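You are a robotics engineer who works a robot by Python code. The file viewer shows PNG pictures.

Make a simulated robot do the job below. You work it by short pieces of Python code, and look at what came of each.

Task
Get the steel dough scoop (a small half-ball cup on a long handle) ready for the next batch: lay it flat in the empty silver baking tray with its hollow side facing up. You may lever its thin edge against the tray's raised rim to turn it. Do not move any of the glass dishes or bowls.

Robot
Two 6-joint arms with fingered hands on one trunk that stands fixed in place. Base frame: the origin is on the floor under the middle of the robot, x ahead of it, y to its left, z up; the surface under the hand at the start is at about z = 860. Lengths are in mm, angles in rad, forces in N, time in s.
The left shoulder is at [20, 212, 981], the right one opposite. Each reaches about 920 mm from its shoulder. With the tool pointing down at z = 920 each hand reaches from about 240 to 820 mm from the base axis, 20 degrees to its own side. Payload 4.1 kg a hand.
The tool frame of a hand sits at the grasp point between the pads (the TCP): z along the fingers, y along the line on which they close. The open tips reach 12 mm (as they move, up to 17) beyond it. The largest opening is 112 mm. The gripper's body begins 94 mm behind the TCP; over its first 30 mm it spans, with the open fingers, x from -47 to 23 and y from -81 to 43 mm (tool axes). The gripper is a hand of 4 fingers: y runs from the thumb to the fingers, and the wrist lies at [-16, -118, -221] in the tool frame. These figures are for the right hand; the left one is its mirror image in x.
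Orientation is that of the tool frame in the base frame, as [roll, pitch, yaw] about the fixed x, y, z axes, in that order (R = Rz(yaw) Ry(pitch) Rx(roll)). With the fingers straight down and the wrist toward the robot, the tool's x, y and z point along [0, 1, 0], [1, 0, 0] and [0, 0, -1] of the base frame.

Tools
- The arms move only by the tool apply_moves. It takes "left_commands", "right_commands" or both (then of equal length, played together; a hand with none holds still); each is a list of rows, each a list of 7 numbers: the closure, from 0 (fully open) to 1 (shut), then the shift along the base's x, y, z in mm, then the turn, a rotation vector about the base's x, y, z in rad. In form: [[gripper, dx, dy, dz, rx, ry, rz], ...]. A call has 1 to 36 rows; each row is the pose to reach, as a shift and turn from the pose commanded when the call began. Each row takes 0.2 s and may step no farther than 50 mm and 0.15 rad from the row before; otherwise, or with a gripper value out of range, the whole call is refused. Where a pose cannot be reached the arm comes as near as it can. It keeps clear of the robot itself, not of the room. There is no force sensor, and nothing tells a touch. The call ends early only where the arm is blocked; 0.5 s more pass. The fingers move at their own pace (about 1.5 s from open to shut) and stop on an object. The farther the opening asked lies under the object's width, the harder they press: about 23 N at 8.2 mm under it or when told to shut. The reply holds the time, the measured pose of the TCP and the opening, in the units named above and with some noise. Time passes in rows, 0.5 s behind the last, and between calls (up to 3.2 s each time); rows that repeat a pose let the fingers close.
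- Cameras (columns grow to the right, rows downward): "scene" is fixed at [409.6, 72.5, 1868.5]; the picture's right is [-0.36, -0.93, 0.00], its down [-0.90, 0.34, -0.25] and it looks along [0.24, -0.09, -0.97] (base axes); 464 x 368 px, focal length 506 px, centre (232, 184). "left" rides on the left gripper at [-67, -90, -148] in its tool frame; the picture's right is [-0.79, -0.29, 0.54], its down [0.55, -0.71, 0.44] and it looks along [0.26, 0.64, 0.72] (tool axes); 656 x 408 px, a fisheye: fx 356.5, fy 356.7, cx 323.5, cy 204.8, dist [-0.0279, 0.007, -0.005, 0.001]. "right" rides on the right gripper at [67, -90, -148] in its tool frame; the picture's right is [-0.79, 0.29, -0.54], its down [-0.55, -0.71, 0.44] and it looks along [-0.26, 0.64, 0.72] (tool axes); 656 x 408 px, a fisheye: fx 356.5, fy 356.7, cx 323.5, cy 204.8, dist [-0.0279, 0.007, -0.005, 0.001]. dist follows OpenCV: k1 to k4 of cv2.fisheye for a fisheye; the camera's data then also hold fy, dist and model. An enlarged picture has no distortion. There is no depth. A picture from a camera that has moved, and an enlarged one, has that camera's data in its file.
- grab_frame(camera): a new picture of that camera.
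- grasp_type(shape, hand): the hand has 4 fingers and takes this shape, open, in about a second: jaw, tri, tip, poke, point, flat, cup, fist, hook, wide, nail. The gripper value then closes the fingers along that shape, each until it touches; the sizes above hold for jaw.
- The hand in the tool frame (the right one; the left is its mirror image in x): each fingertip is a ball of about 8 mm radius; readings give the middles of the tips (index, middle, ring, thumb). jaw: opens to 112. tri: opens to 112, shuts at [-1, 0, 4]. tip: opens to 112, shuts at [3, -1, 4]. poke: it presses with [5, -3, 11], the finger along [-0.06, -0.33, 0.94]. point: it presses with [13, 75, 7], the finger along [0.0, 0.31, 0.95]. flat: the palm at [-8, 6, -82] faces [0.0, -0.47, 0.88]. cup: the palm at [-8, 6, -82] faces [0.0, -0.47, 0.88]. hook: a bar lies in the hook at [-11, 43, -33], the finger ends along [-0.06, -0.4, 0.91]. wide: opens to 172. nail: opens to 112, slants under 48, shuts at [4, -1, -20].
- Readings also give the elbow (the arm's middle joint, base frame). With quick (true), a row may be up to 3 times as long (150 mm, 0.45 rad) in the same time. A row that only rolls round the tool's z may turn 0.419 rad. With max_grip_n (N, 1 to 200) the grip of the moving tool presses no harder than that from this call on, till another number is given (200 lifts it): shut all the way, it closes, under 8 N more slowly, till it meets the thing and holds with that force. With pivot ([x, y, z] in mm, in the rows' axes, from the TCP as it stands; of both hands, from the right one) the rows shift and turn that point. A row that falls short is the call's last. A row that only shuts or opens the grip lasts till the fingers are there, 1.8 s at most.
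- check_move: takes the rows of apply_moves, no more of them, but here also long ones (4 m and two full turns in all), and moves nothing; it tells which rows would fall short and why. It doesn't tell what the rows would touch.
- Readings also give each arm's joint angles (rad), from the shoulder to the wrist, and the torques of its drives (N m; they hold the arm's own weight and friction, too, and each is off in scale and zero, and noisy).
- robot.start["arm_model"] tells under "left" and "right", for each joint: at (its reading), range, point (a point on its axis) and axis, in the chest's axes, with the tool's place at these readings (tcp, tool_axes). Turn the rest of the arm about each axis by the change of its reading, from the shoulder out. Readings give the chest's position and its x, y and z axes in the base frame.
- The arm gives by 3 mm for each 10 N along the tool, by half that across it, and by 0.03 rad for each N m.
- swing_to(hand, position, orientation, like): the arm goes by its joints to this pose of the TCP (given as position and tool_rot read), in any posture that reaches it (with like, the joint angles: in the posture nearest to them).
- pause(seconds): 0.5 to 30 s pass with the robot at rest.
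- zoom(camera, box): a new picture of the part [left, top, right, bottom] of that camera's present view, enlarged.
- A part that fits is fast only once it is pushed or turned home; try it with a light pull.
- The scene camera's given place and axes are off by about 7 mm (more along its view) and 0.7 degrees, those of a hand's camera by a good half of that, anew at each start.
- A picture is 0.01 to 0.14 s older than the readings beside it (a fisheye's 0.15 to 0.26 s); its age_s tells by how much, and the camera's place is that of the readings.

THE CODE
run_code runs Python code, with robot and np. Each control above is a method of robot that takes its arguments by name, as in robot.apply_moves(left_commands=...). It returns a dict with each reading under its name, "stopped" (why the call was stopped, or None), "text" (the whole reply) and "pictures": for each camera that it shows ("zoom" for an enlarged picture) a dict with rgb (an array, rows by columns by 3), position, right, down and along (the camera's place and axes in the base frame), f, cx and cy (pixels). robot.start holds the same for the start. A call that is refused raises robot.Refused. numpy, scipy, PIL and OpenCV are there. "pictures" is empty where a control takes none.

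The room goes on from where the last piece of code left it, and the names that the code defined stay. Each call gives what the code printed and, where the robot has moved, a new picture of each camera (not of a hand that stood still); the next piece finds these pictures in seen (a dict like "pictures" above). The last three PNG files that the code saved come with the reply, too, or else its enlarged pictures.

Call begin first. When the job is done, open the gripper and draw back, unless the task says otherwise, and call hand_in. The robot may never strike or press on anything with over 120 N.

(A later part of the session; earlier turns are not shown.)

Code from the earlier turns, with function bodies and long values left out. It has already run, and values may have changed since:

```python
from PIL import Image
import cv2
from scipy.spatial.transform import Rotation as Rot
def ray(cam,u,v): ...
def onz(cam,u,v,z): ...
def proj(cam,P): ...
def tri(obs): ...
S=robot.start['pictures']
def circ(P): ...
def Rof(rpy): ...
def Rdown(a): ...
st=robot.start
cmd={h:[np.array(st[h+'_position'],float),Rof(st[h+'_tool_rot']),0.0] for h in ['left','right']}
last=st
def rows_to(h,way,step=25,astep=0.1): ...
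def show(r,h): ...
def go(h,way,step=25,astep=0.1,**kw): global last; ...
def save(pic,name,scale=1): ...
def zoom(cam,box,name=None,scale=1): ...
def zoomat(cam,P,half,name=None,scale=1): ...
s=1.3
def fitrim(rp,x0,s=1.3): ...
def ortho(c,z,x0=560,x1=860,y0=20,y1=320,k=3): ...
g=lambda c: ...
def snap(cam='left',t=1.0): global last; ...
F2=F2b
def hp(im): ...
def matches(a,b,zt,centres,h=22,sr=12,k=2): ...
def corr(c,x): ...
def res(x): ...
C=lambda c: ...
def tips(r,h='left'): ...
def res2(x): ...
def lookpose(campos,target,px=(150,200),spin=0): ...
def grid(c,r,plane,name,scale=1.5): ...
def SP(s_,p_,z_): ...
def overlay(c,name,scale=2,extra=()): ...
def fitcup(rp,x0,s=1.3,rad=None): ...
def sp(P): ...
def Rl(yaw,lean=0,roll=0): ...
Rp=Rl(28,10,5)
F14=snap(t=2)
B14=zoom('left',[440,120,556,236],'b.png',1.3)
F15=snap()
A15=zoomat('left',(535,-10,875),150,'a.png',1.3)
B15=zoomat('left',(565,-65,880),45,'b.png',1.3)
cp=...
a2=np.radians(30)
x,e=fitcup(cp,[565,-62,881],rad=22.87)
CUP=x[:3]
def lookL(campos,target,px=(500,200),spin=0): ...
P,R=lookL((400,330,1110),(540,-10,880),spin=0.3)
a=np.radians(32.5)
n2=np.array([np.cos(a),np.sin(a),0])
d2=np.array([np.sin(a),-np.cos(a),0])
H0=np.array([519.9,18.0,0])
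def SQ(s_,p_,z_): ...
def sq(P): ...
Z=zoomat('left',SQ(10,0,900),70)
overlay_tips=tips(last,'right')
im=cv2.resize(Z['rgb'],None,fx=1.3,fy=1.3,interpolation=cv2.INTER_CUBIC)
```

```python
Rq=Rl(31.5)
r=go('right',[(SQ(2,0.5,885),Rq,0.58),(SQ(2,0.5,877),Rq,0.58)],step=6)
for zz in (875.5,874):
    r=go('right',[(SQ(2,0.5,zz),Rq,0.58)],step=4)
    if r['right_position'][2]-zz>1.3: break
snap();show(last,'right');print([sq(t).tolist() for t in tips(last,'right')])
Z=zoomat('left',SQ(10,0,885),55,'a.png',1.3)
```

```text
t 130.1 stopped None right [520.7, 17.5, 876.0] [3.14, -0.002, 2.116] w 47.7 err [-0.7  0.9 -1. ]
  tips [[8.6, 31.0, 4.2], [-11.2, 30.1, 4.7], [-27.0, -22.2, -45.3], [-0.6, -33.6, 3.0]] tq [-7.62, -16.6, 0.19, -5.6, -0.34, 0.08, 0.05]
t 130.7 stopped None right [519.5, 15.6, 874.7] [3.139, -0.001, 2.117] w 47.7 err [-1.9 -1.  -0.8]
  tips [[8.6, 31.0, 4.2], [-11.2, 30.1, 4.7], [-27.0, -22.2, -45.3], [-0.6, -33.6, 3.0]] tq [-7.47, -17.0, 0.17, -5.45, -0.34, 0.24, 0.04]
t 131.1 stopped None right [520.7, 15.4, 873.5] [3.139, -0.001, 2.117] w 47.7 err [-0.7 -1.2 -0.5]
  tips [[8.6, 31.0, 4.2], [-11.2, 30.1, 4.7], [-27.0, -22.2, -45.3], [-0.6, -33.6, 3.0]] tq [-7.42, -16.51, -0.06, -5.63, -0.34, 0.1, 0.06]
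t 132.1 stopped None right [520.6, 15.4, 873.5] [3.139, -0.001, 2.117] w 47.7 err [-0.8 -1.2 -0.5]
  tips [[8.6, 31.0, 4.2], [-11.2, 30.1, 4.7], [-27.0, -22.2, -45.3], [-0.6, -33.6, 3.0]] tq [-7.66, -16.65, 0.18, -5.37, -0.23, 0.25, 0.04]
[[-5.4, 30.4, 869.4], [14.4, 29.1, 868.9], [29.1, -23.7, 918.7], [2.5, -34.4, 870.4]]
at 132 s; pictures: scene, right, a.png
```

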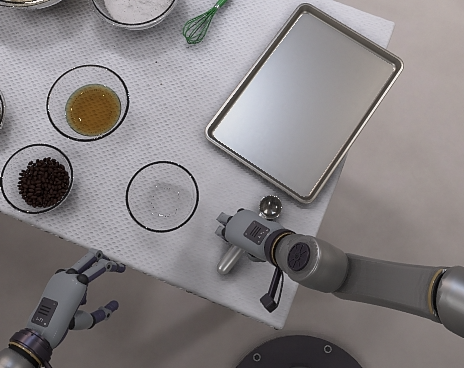

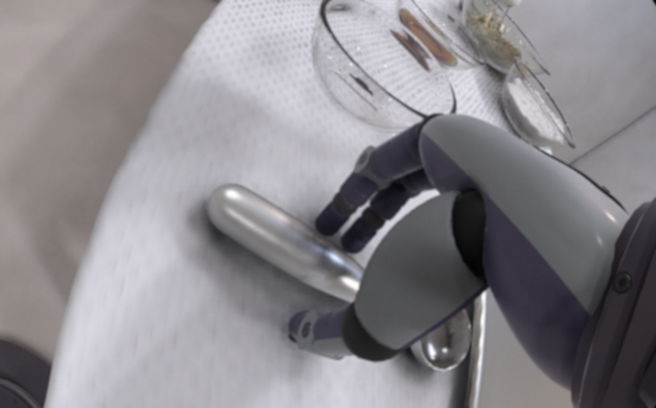

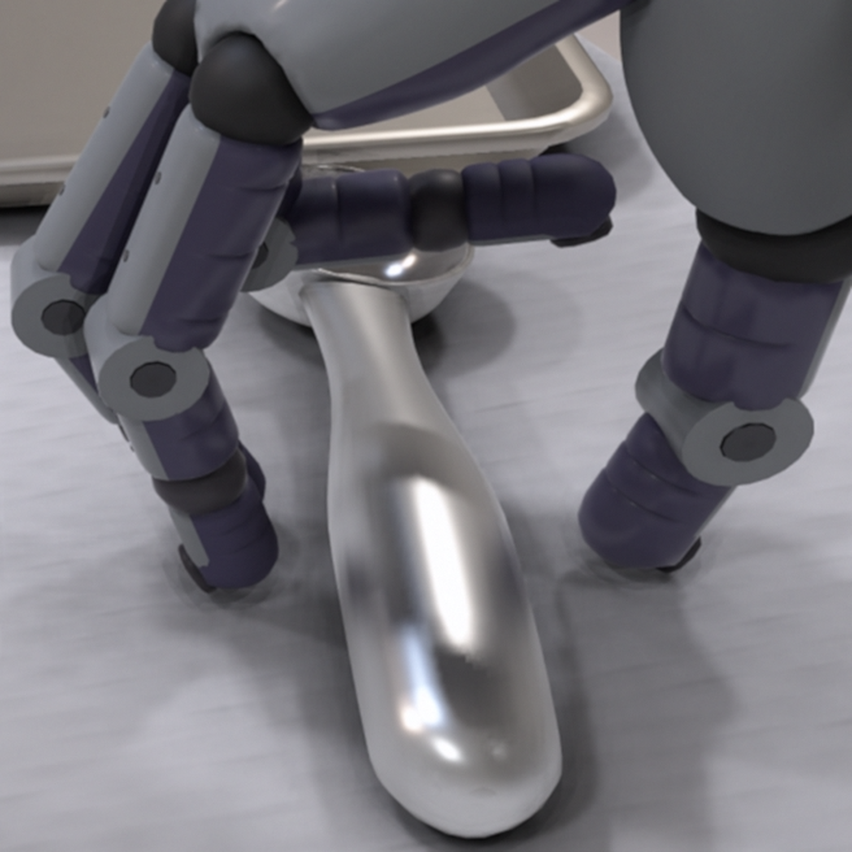

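```python
r=go('right',[(SQ(2,2.2,874.5),Rq,0.58),(None,None,0.64),(None,None,0.7),(None,None,0.76),(None,None,1.0),(None,None,1.0)],max_grip_n=20)
snap();show(last,'right');print([sq(t).tolist() for t in tips(last,'right')])
Z=zoomat('left',SQ(10,0,885),55,'a.png',1.3)
G0=robot.grab_frame(camera='right')['pictures']['right']
r=go('right',[(SQ(2,2.2,898),Rq,1)],step=4)
G1=snap('right',1.5);show(last,'right')
Z=zoomat('left',SQ(10,0,900),55,'b.png',1.3)
Zs=zoom('scene',[200,170,320,290],'c.png',2)
```

```text
t 135.0 stopped None right [522.5, 17.8, 873.0] [3.139, -0.001, 2.117] w 14.0 err [-0.3  0.3 -1.5]
  tips [[7.4, 12.3, 2.3], [-11.3, 9.4, 0.6], [-26.6, -23.4, -60.2], [0.8, -0.7, -1.8]] tq [-8.15, -17.39, 0.19, -5.49, -0.18, 0.34, 0.02]
t 136.0 stopped None right [522.5, 17.8, 873.0] [3.139, -0.001, 2.117] w 9.1 err [-0.3  0.3 -1.5]
  tips [[7.7, 11.9, 4.0], [-10.8, 8.6, 2.4], [-28.3, -24.4, -62.8], [1.1, -2.4, 0.5]] tq [-8.05, -17.23, 0.14, -5.66, -0.28, 0.23, 0.04]
[[-5.9, 14.2, 869.0], [12.5, 10.5, 870.6], [29.4, -23.1, 935.7], [0.4, -0.3, 872.5]]
t 137.7 stopped None right [523.6, 17.7, 895.8] [3.139, -0.001, 2.117] w 4.2 err [ 0.8  0.2 -2.2]
  tips [[7.1, 11.1, 3.5], [-11.7, 6.0, 2.1], [-28.3, -24.4, -62.8], [0.8, 2.4, -0.7]] tq [-7.71, -16.39, 0.09, -6.01, -0.6, 0.04, 0.09]
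t 139.2 stopped None right [523.6, 17.6, 895.6] [3.139, -0.001, 2.117] w 2.7 err [ 0.8  0.1 -2.4]
  tips [[7.1, 11.1, 3.5], [-11.7, 6.0, 2.1], [-28.3, -24.4, -62.8], [1.4, 3.2, -0.7]] tq [-7.8, -16.87, 0.1, -6.0, -0.47, -0.05, 0.02]
at 139 s; pictures: scene, right, a.png, b.png, c.png
```

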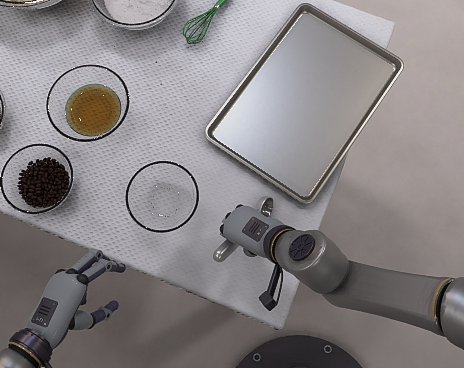

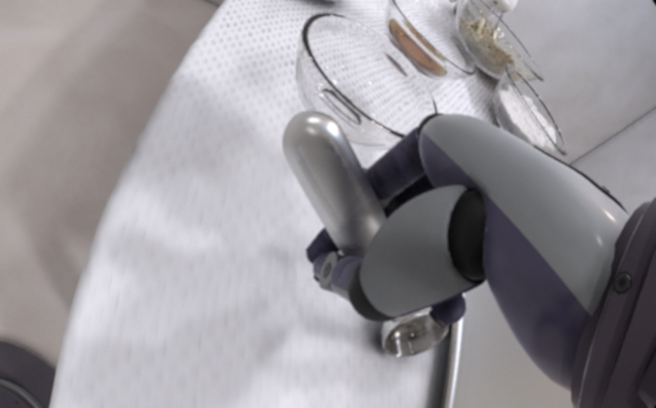

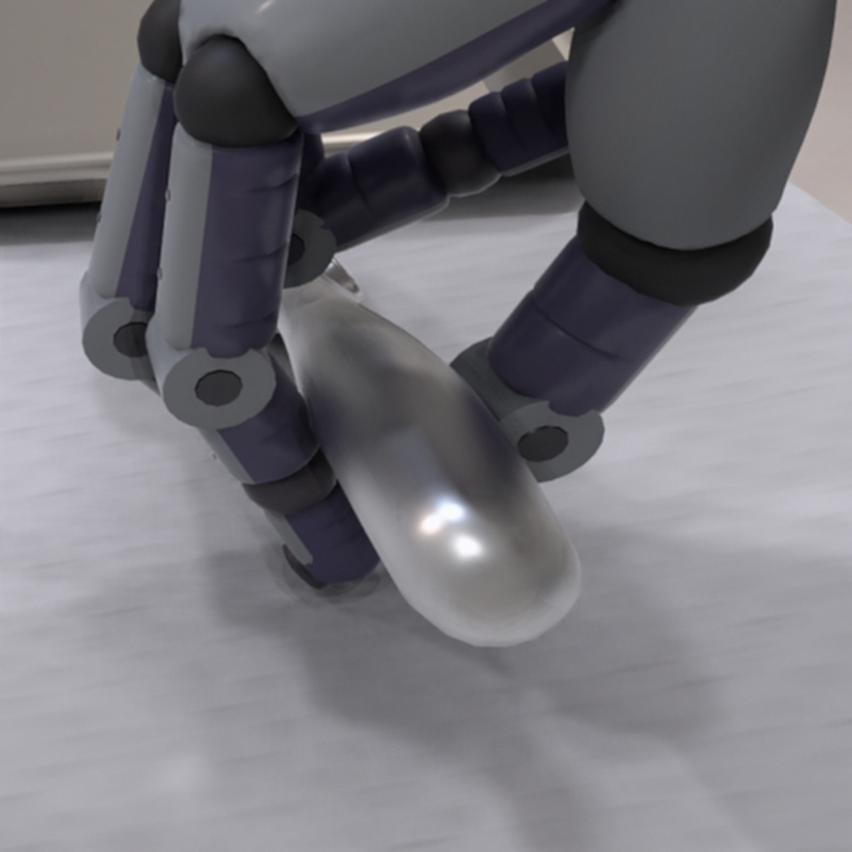

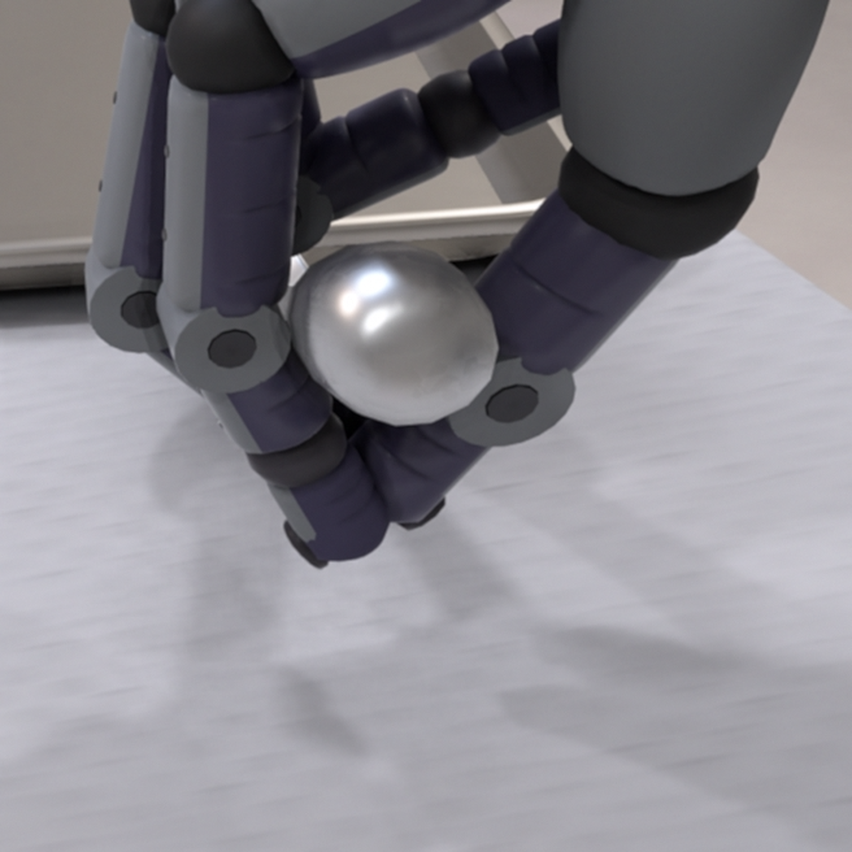

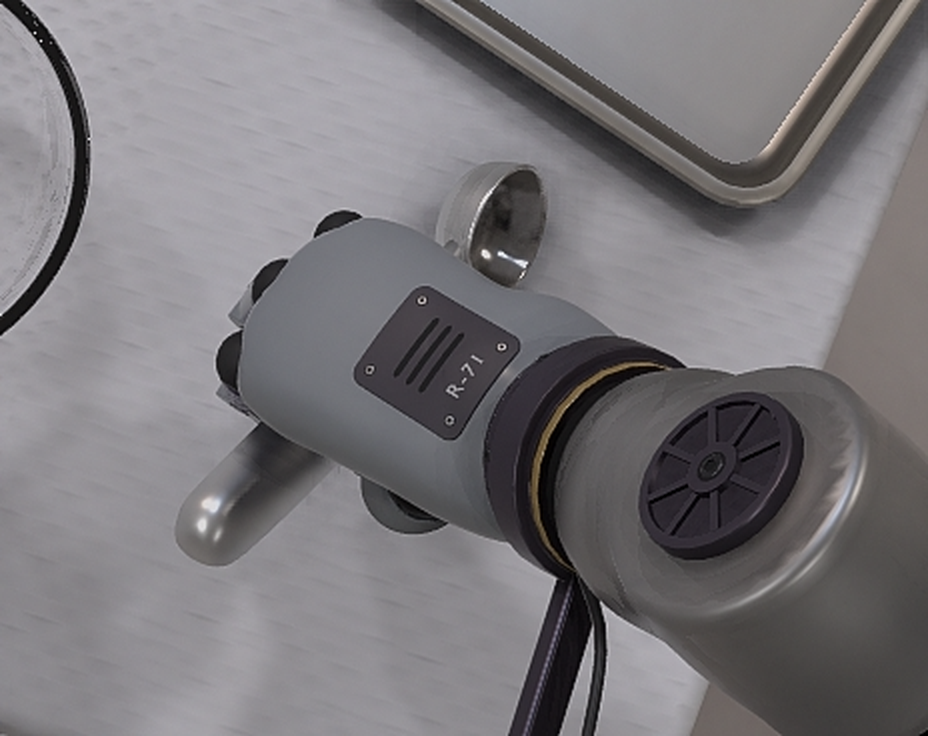

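```python
r=go('right',[(SQ(2,2.2,875.5),Rq,1)],step=3)
ims=[]
def look2():
    snap(t=0.7)
    a=zoomat('left',SQ(20,0,885),55);b=zoom('scene',[200,170,320,290])
    return np.hstack([cv2.resize(a['rgb'],(368,368),interpolation=cv2.INTER_AREA),b['rgb']])
ims.append(look2())
for g_ in (0.9,0.86):
    r=go('right',[(None,None,g_)]);ims.append(look2())
Image.fromarray(np.vstack(ims)).save('a.png')
```

```text
t 141.1 stopped None right [523.5, 17.6, 874.6] [3.139, -0.001, 2.117] w 2.3 err [ 0.7  0.1 -0.9]
  tips [[7.1, 11.1, 3.5], [-11.3, 4.6, 1.9], [-28.3, -24.4, -62.8], [1.4, 3.2, -0.7]] tq [-8.0, -17.27, -0.02, -5.69, -0.12, 0.15, 0.0]
t 143.3 stopped None right [523.4, 17.7, 874.7] [3.139, -0.001, 2.117] w 11.0 err [ 0.6  0.2 -0.8]
  tips [[6.9, 14.4, 4.6], [-11.1, 10.0, 3.2], [-28.3, -24.4, -62.8], [-0.2, -2.5, -1.3]] tq [-8.21, -17.29, 0.06, -5.55, -0.23, 0.25, 0.06]
t 144.9 stopped None right [523.5, 17.7, 874.9] [3.139, -0.001, 2.117] w 16.9 err [ 0.7  0.2 -0.6]
  tips [[6.9, 16.0, 4.7], [-11.4, 15.7, 3.7], [-27.5, -20.8, -45.7], [-0.4, -22.0, 3.5]] tq [-8.17, -17.4, 0.16, -5.32, -0.14, 0.19, 0.0]
at 146 s; pictures: scene, right, a.png
```

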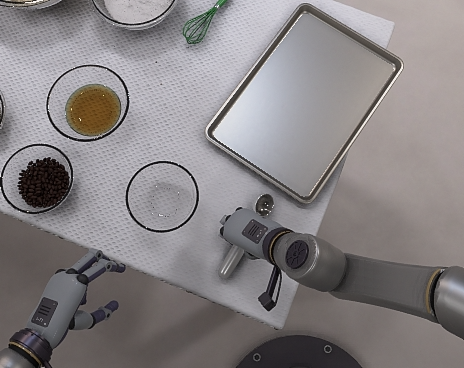

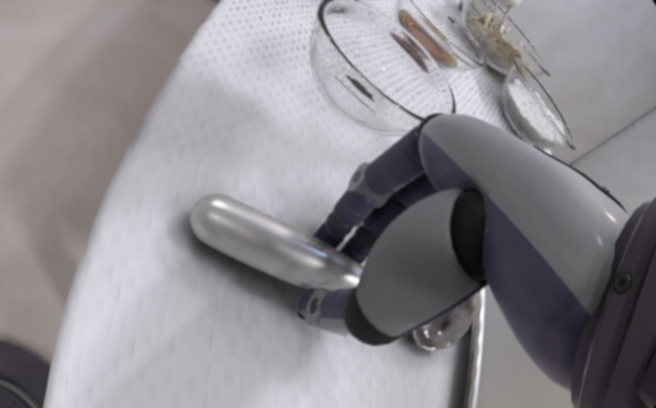

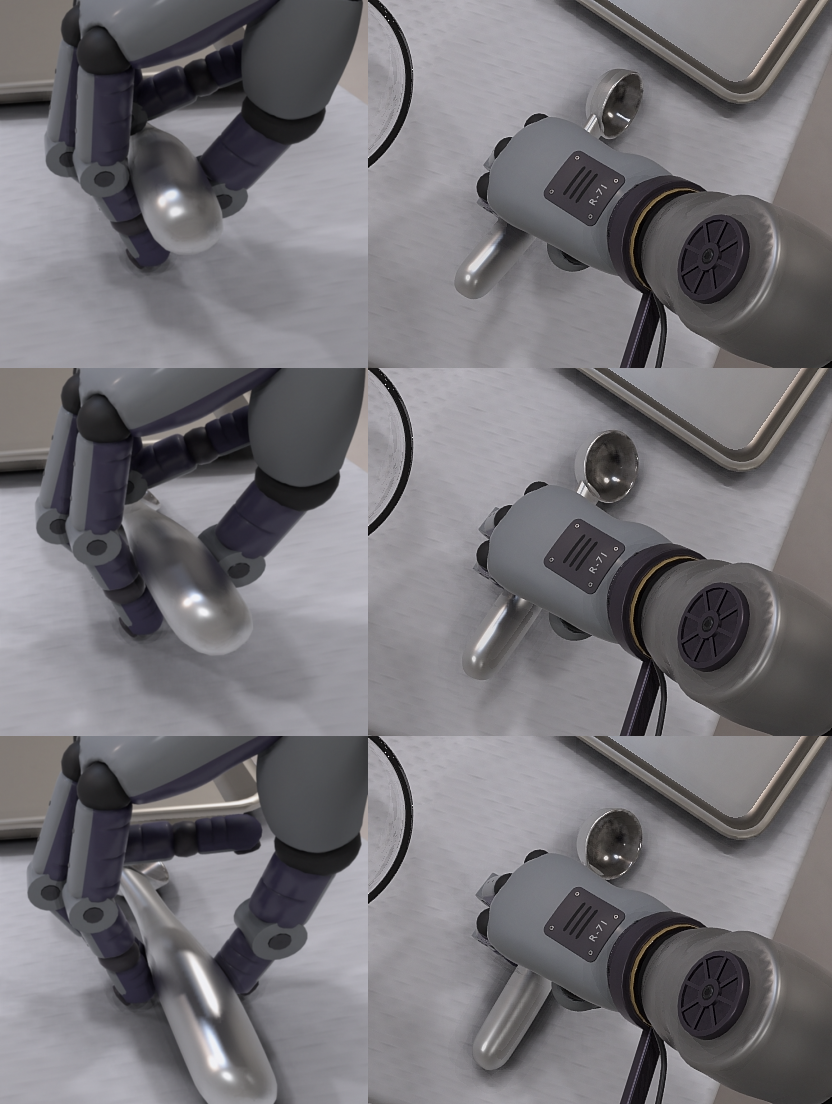

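```python
ims=[]
for g_ in (0.78,0.68,0.55):
    r=go('right',[(None,None,g_)]);ims.append(look2())
Image.fromarray(np.vstack(ims)).save('a.png')
r=go('right',[(SQ(2,2.2,950),Rq,0.55)],step=8)
snap();Z17=zoomat('left',SQ(20,0,875),55,'b.png',1.3);Zs=zoom('scene',[200,170,320,290],'c.png',2)
```

```text
t 146.6 stopped None right [523.4, 17.8, 875.0] [3.139, -0.001, 2.117] w 22.7 err [ 0.6  0.3 -0.5]
  tips [[8.1, 19.2, 5.3], [-10.5, 18.9, 5.7], [-27.8, -23.5, -48.4], [0.4, -21.5, 3.4]] tq [-7.86, -16.97, 0.08, -5.44, -0.28, 0.2, 0.03]
t 148.3 stopped None right [523.4, 17.8, 874.9] [3.139, -0.001, 2.117] w 35.3 err [ 0.6  0.3 -0.6]
  tips [[8.1, 26.7, 5.3], [-11.1, 26.2, 3.8], [-27.0, -22.5, -45.5], [0.3, -27.2, 3.4]] tq [-7.82, -17.01, 0.09, -5.4, -0.26, 0.22, 0.04]
t 149.7 stopped None right [523.4, 17.7, 875.0] [3.139, -0.001, 2.117] w 48.2 err [ 0.6  0.2 -0.5]
  tips [[8.5, 33.1, 5.3], [-9.9, 33.0, 3.5], [-27.0, -22.5, -45.5], [-1.4, -34.0, 3.7]] tq [-7.85, -16.89, -0.04, -5.28, -0.28, 0.23, 0.03]
t 152.9 stopped None right [522.5, 19.7, 950.8] [3.139, -0.001, 2.117] w 48.2 err [-0.3  2.2  0.8]
  tips [[8.5, 33.1, 5.3], [-9.9, 33.0, 3.5], [-27.0, -22.5, -45.5], [-1.4, -34.0, 3.7]] tq [-7.49, -15.35, -0.05, -6.54, -0.95, -0.69, 0.01]
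at 154 s; pictures: scene, right, a.png, b.png, c.png
```

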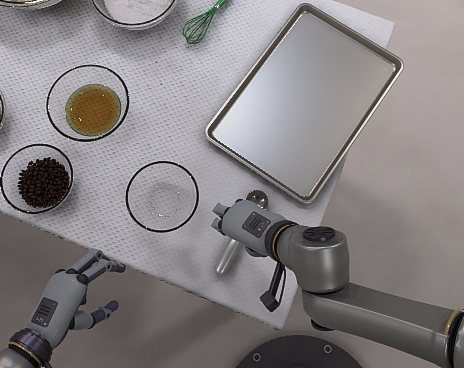

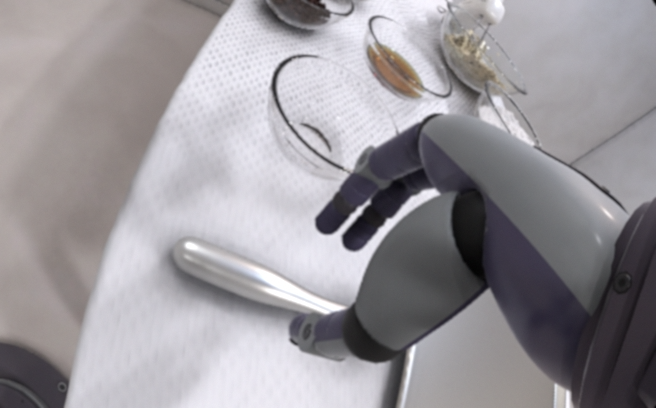

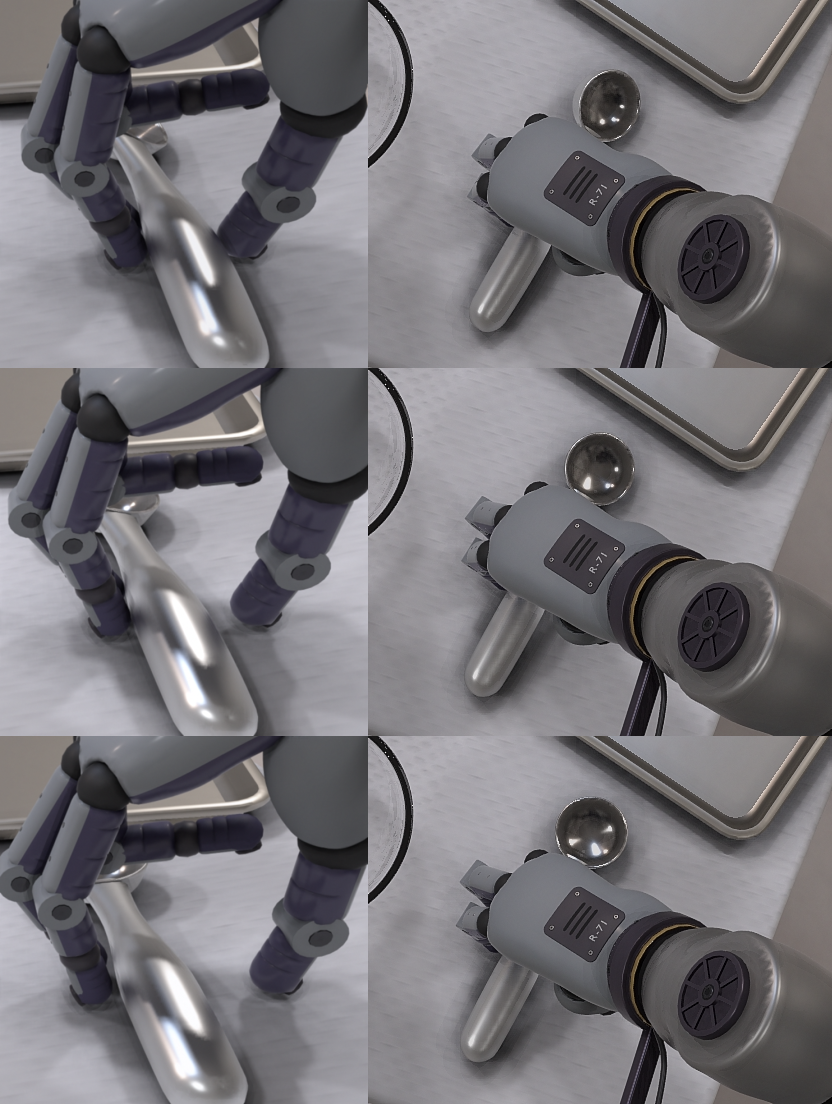

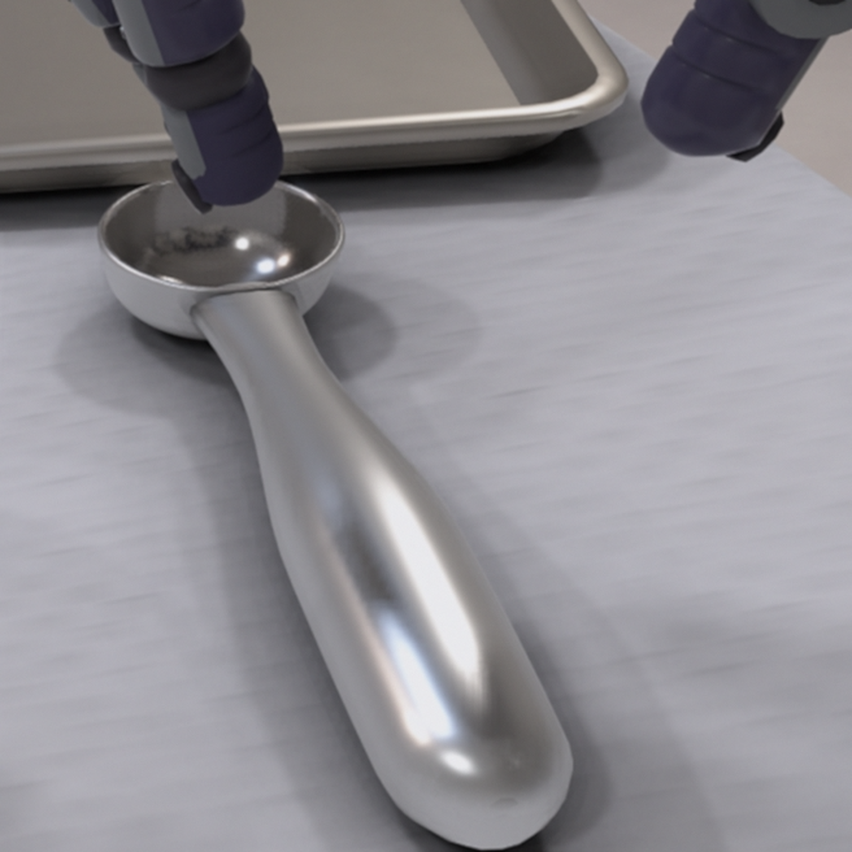

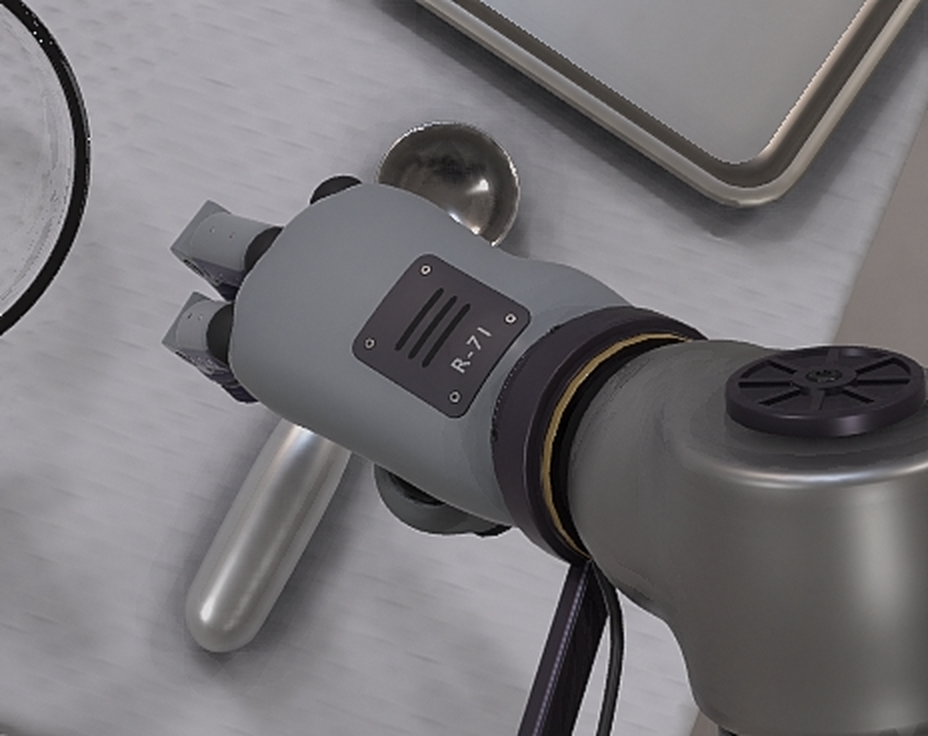

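```python
c=C(Z17)
cp=[(c,[(101,238),(120,203),(165,184),(290,186),(330,210),(343,238),(315,270),(230,288),(160,281),(115,260)])]
x,e=fitcup(cp,[575,-45,881],rad=22.87);print(x.round(2),e,sq(x[:3]),'pitch,roll',np.degrees(np.arctan([x[3:5]@d2[:2],x[3:5]@n2[:2]])).round(1))
for v,(u1,u2) in [(400,(245,355)),(480,(263,423)),(560,(285,468)),(660,(330,522)),(750,(372,566))]:
    P1=onz(c,u1/s,v/s,872);P2=onz(c,u2/s,v/s,872);print(v,sq(P1),sq(P2),sq((P1+P2)/2))
print([ (proj(c,T)[0]*s).round() for T in tips(last,'right')])
G2=robot.grab_frame(camera='right')['pictures']['right']
Image.fromarray(np.hstack([ortho(cc,872,440,640,-120,110,k=3) for cc in (G2,Zs)])).save('a.png')
```

```text
[ 5.8569e+02 -3.3820e+01  8.8147e+02 -2.0000e-02  2.0000e-02  2.2870e+01] 0.19975792660616057 [ 79.1  27.6 881.5] pitch,roll [-1.7 -0.6]
400 [ 28.9  27.9 872. ] [ 27.9   9.4 872. ] [ 28.4  18.6 872. ]
480 [  2.5  27.8 872. ] [  1.8   2.5 872. ] [  2.1  15.2 872. ]
560 [-21.2  27.2 872. ] [-2.12e+01 -2.00e-01  8.72e+02] [-21.2  13.5 872. ]
660 [-47.3  23.9 872. ] [-46.7  -2.8 872. ] [-47.   10.5 872. ]
750 [-68.2  21.1 872. ] [-67.   -4.4 872. ] [-67.6   8.4 872. ]
[array([232., 144.]), array([223.,  84.]), array([ 633., -289.]), array([720.,  77.])]
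at 154 s; pictures: a.png
```

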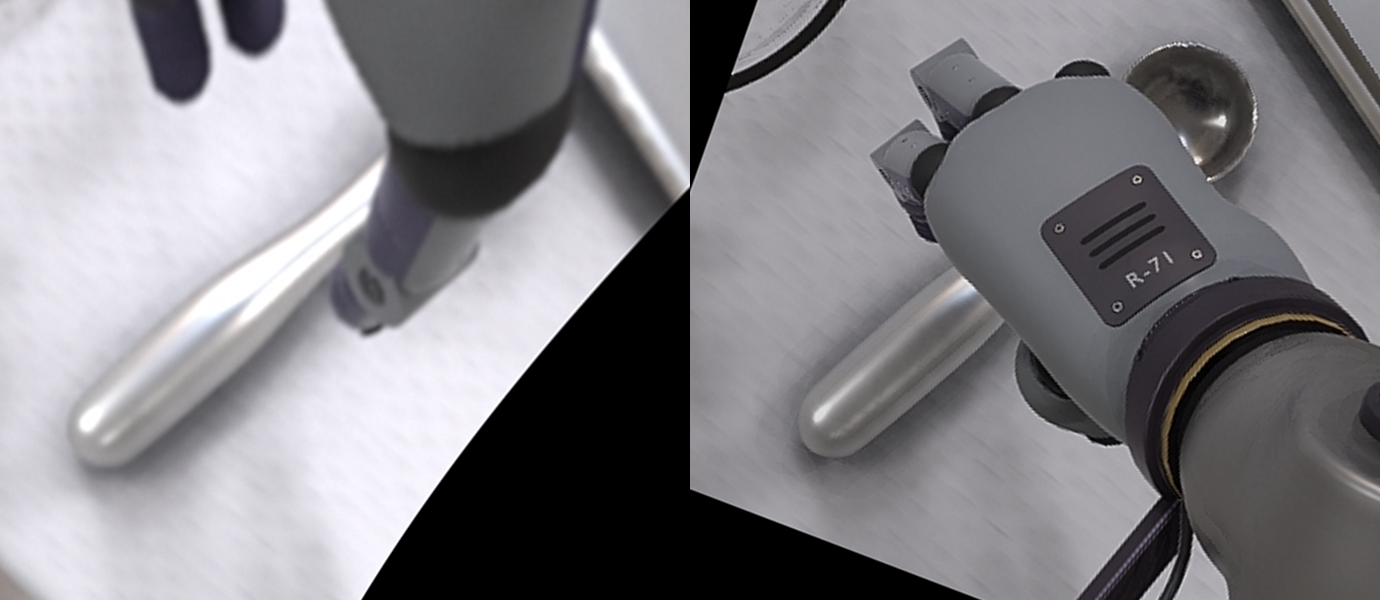

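```python
Rq=Rl(39.3)
r=go('right',[(SQ(-3,12.5,905),Rq,0.58),(SQ(-3,12.5,880),Rq,0.58)],step=7)
r=go('right',[(SQ(-3,12.5,877.3),Rq,0.62)],step=4)
G2=snap('right');show(last,'right');print([sq(t).tolist() for t in tips(last,'right')])
Z=zoomat('left',SQ(5,12,885),55,'a.png',1.3)
Zr=zoomat('right',SQ(-3,12,875),110,'b.png',1.3)
```

```text
t 156.4 stopped None right [529.6, 27.6, 877.7] [-3.139, 0.003, 2.255] w 48.3 err [ 0.8  0.4 -2.3]
  tips [[9.1, 32.1, 5.0], [-11.1, 31.9, 3.6], [-27.0, -22.5, -45.5], [0.1, -32.8, 2.9]] tq [-7.21, -17.35, 0.05, -5.89, -0.14, -0.24, 0.0]
t 157.1 stopped None right [528.7, 27.5, 875.8] [-3.141, 0.003, 2.255] w 42.5 err [-0.1  0.3 -1.5]
  tips [[8.7, 28.2, 3.4], [-11.0, 30.5, 4.5], [-26.8, -20.9, -46.0], [0.3, -27.9, 2.7]] tq [-7.69, -16.84, 0.08, -5.68, -0.11, -0.2, 0.0]
t 158.1 stopped None right [528.6, 27.6, 875.7] [-3.141, 0.003, 2.255] w 42.7 err [-0.2  0.4 -1.6]
  tips [[9.0, 28.6, 4.3], [-10.8, 28.7, 4.1], [-27.1, -21.5, -45.5], [0.1, -30.2, 2.8]] tq [-7.95, -17.22, 0.16, -5.53, -0.22, -0.08, 0.02]
[[-15.7, 39.8, 871.4], [4.0, 42.3, 871.6], [25.9, -5.7, 921.3], [0.0, -17.5, 872.9]]
at 158 s; pictures: scene, right, a.png, b.png
```

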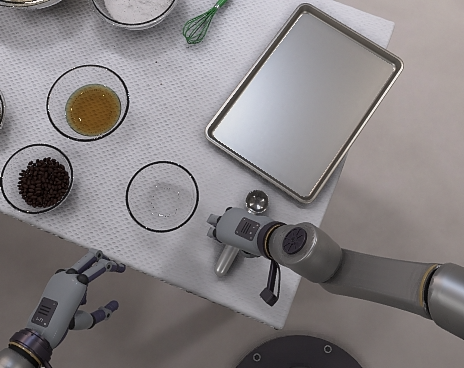

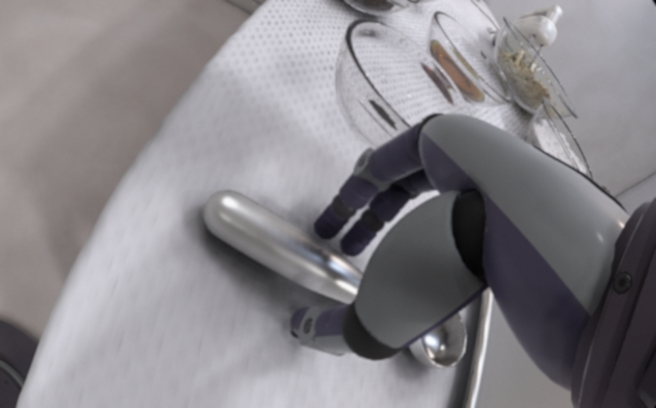

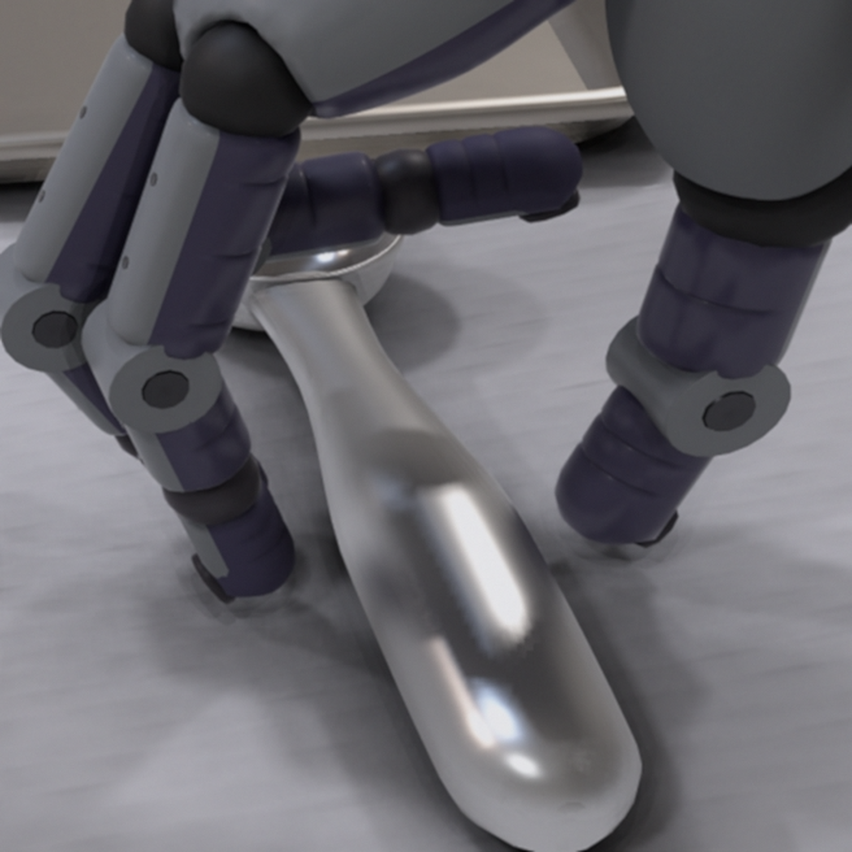

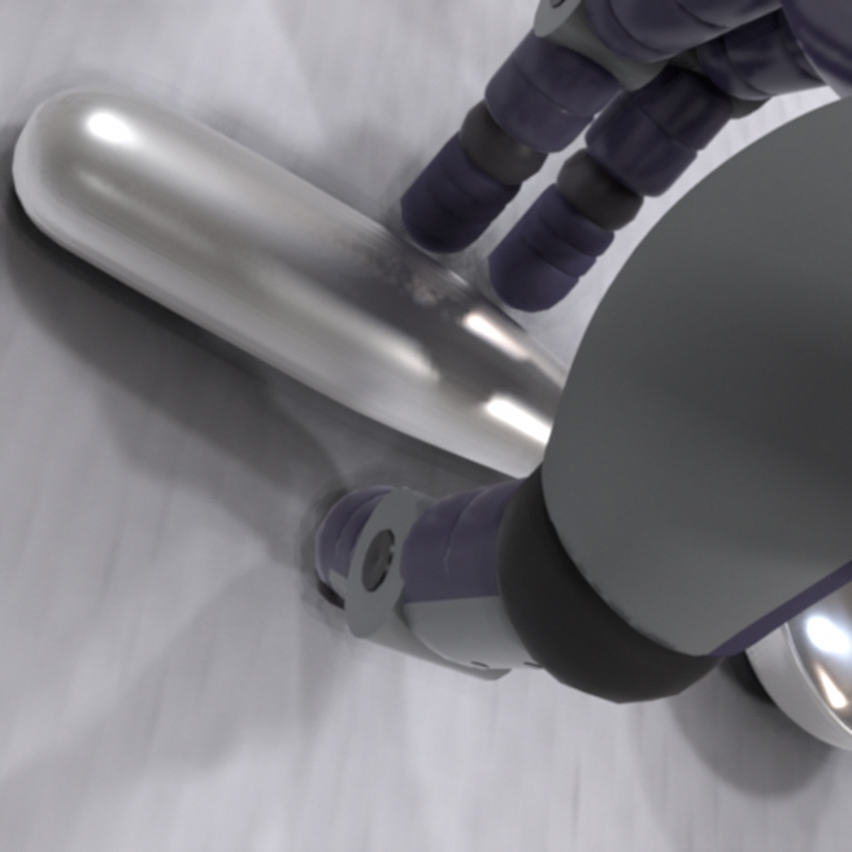

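```python
r=go('right',[(SQ(-3,12.0,878.2),Rq,0.62),(None,None,0.67),(None,None,0.72),(None,None,0.77),(None,None,0.85),(None,None,0.85)],max_grip_n=16)
G3=snap('right');show(last,'right');print([sq(t).tolist() for t in tips(last,'right')])
Z=zoomat('left',SQ(5,12,885),55,'a.png',1.3)
Zs=zoom('scene',[200,170,320,290],'c.png',2)
```

```text
t 160.3 stopped None right [528.5, 26.8, 877.6] [-3.141, 0.003, 2.255] w 24.9 err [ 0.1 -0.2 -0.6]
  tips [[7.6, 21.4, 4.3], [-11.2, 19.2, 3.1], [-26.5, -23.4, -60.8], [-0.9, -16.4, 2.2]] tq [-7.89, -17.27, 0.08, -5.45, -0.25, -0.09, 0.04]
t 161.3 stopped None right [528.5, 26.8, 877.6] [-3.141, 0.003, 2.255] w 24.9 err [ 0.1 -0.2 -0.6]
  tips [[7.6, 21.4, 4.3], [-11.2, 19.2, 3.1], [-28.0, -24.4, -62.1], [-0.9, -16.4, 2.2]] tq [-7.94, -17.27, 0.18, -5.39, -0.22, -0.08, 0.04]
[[-12.8, 32.3, 873.3], [6.1, 32.4, 874.5], [27.7, -9.0, 939.8], [0.0, -4.2, 875.4]]
at 161 s; pictures: scene, right, a.png, c.png
```

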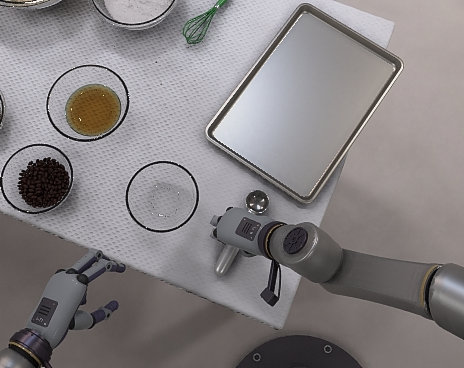

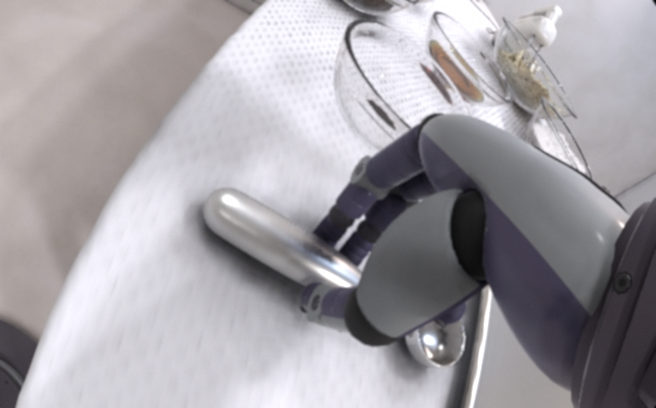

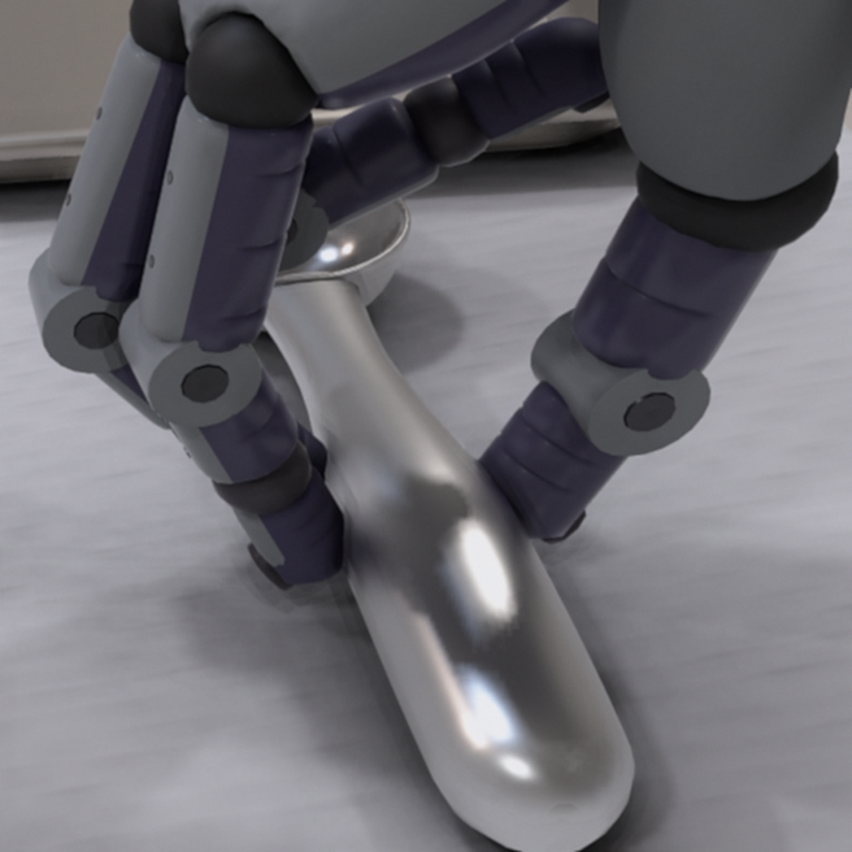

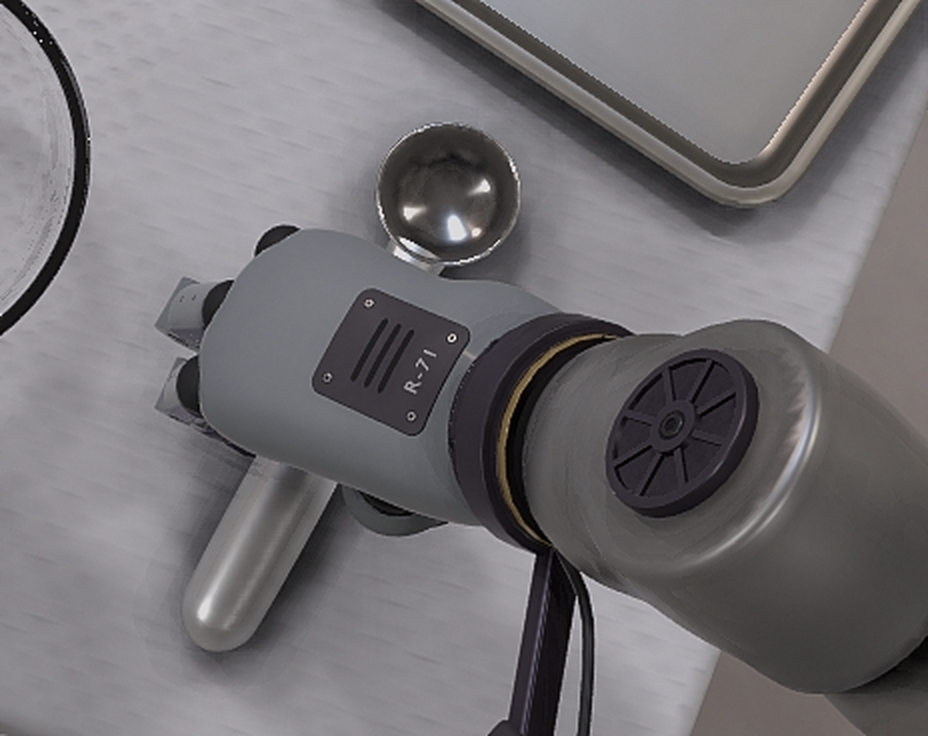

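```python
r=go('right',[(SQ(-3,12.0,896),Rq,0.85)],step=3)
G4=snap('right',1);show(last,'right')
G5=snap('right',3);show(last,'right')
Z=zoomat('left',SQ(5,12,895),55,'a.png',1.3)
Image.fromarray(np.hstack([cv2.resize(f['rgb'][150:400,180:500],None,fx=1.8,fy=1.8,interpolation=cv2.INTER_CUBIC) for f in (G3,G4,G5)])).save('b.png')
```

```text
t 162.7 stopped None right [529.1, 28.4, 894.2] [-3.141, 0.001, 2.255] w 24.4 err [ 0.7  1.4 -1.8]
  tips [[7.6, 21.4, 4.3], [-11.2, 19.2, 3.1], [-28.0, -24.4, -62.1], [-0.9, -16.4, 2.2]] tq [-8.11, -17.47, 0.01, -6.33, -0.52, -0.46, 0.01]
t 163.7 stopped None right [529.3, 28.1, 894.1] [-3.141, 0.001, 2.255] w 24.4 err [ 0.9  1.1 -1.9]
  tips [[7.6, 21.4, 4.3], [-11.2, 19.2, 3.1], [-28.0, -24.4, -62.1], [-0.9, -16.4, 2.2]] tq [-7.84, -17.36, 0.06, -6.32, -0.59, -0.54, 0.04]
t 166.7 stopped None right [529.3, 28.1, 894.1] [-3.141, 0.001, 2.255] w 24.4 err [ 0.9  1.1 -1.9]
  tips [[7.6, 21.4, 4.3], [-11.2, 19.2, 3.1], [-28.0, -24.4, -62.1], [-0.9, -16.4, 2.2]] tq [-7.98, -17.29, 0.06, -6.26, -0.6, -0.54, 0.02]
at 167 s; pictures: scene, right, a.png, b.png
```

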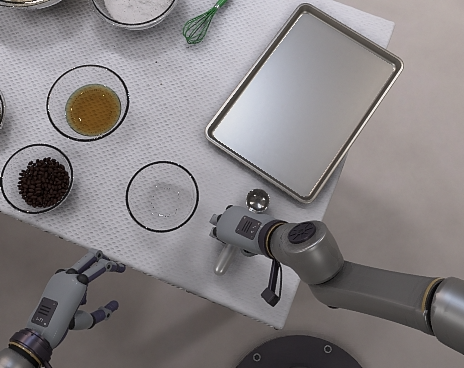

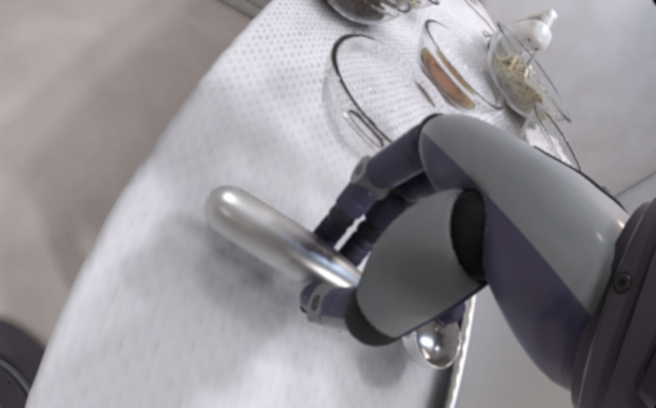

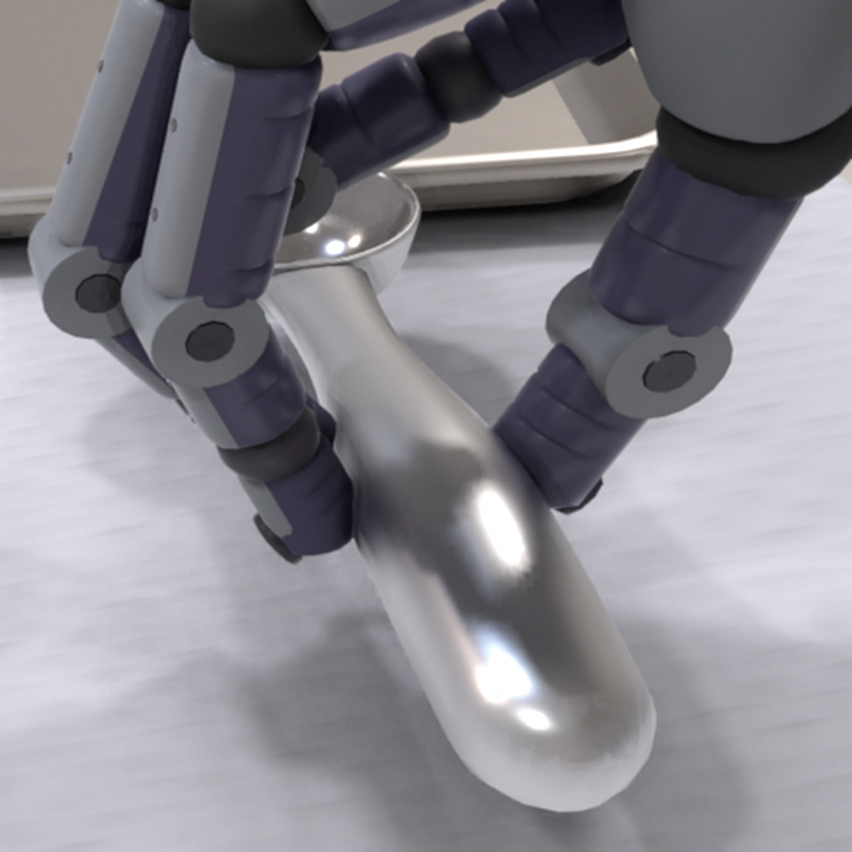

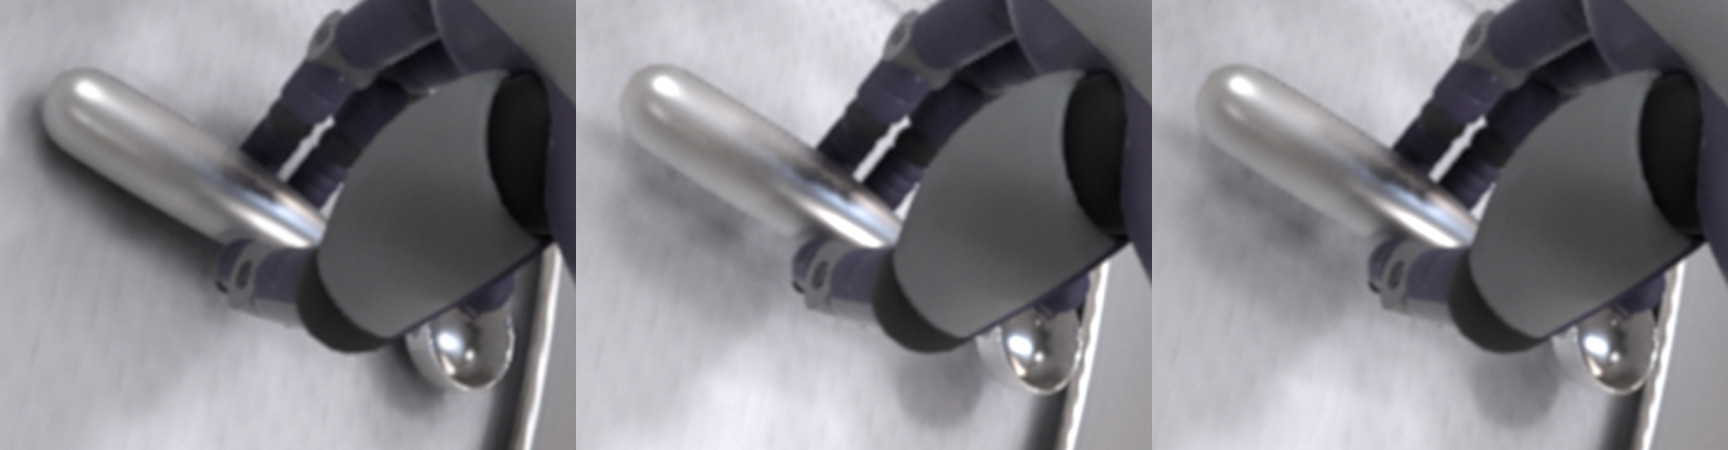

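```python
r=go('right',[(SQ(-3,12.0,935),Rq,0.85),((545,8,938),Rq,0.85),((710,-168,935),Rl(33.5),0.85),((725,-185,930),Rl(33.5),0.85)],step=10,astep=0.04)
G6=snap('right',1);show(last,'right')
Z=zoomat('left',(735,-195,900),50,'a.png',1.3)
Zs=zoom('scene',[190,0,440,220],'c.png',2)
```

```text
t 174.1 stopped None right [723.5, -183.7, 929.2] [3.138, -0.001, 2.159] w 23.9 err [-1.5  1.3 -0.8]
  tips [[7.6, 21.4, 4.3], [-11.2, 19.2, 3.1], [-28.0, -24.4, -62.1], [-0.9, -16.4, 2.2]] tq [-11.96, -24.4, 0.09, -6.97, -0.85, -1.25, 0.06]
t 175.1 stopped None right [723.6, -183.7, 929.6] [3.136, 0.001, 2.159] w 23.9 err [-1.4  1.3 -0.4]
  tips [[7.6, 21.4, 4.3], [-11.2, 19.2, 3.1], [-28.0, -24.4, -62.1], [-0.9, -16.4, 2.2]] tq [-11.42, -24.08, 0.12, -7.16, -0.71, -1.12, 0.04]
at 175 s; pictures: scene, right, a.png, c.png
```

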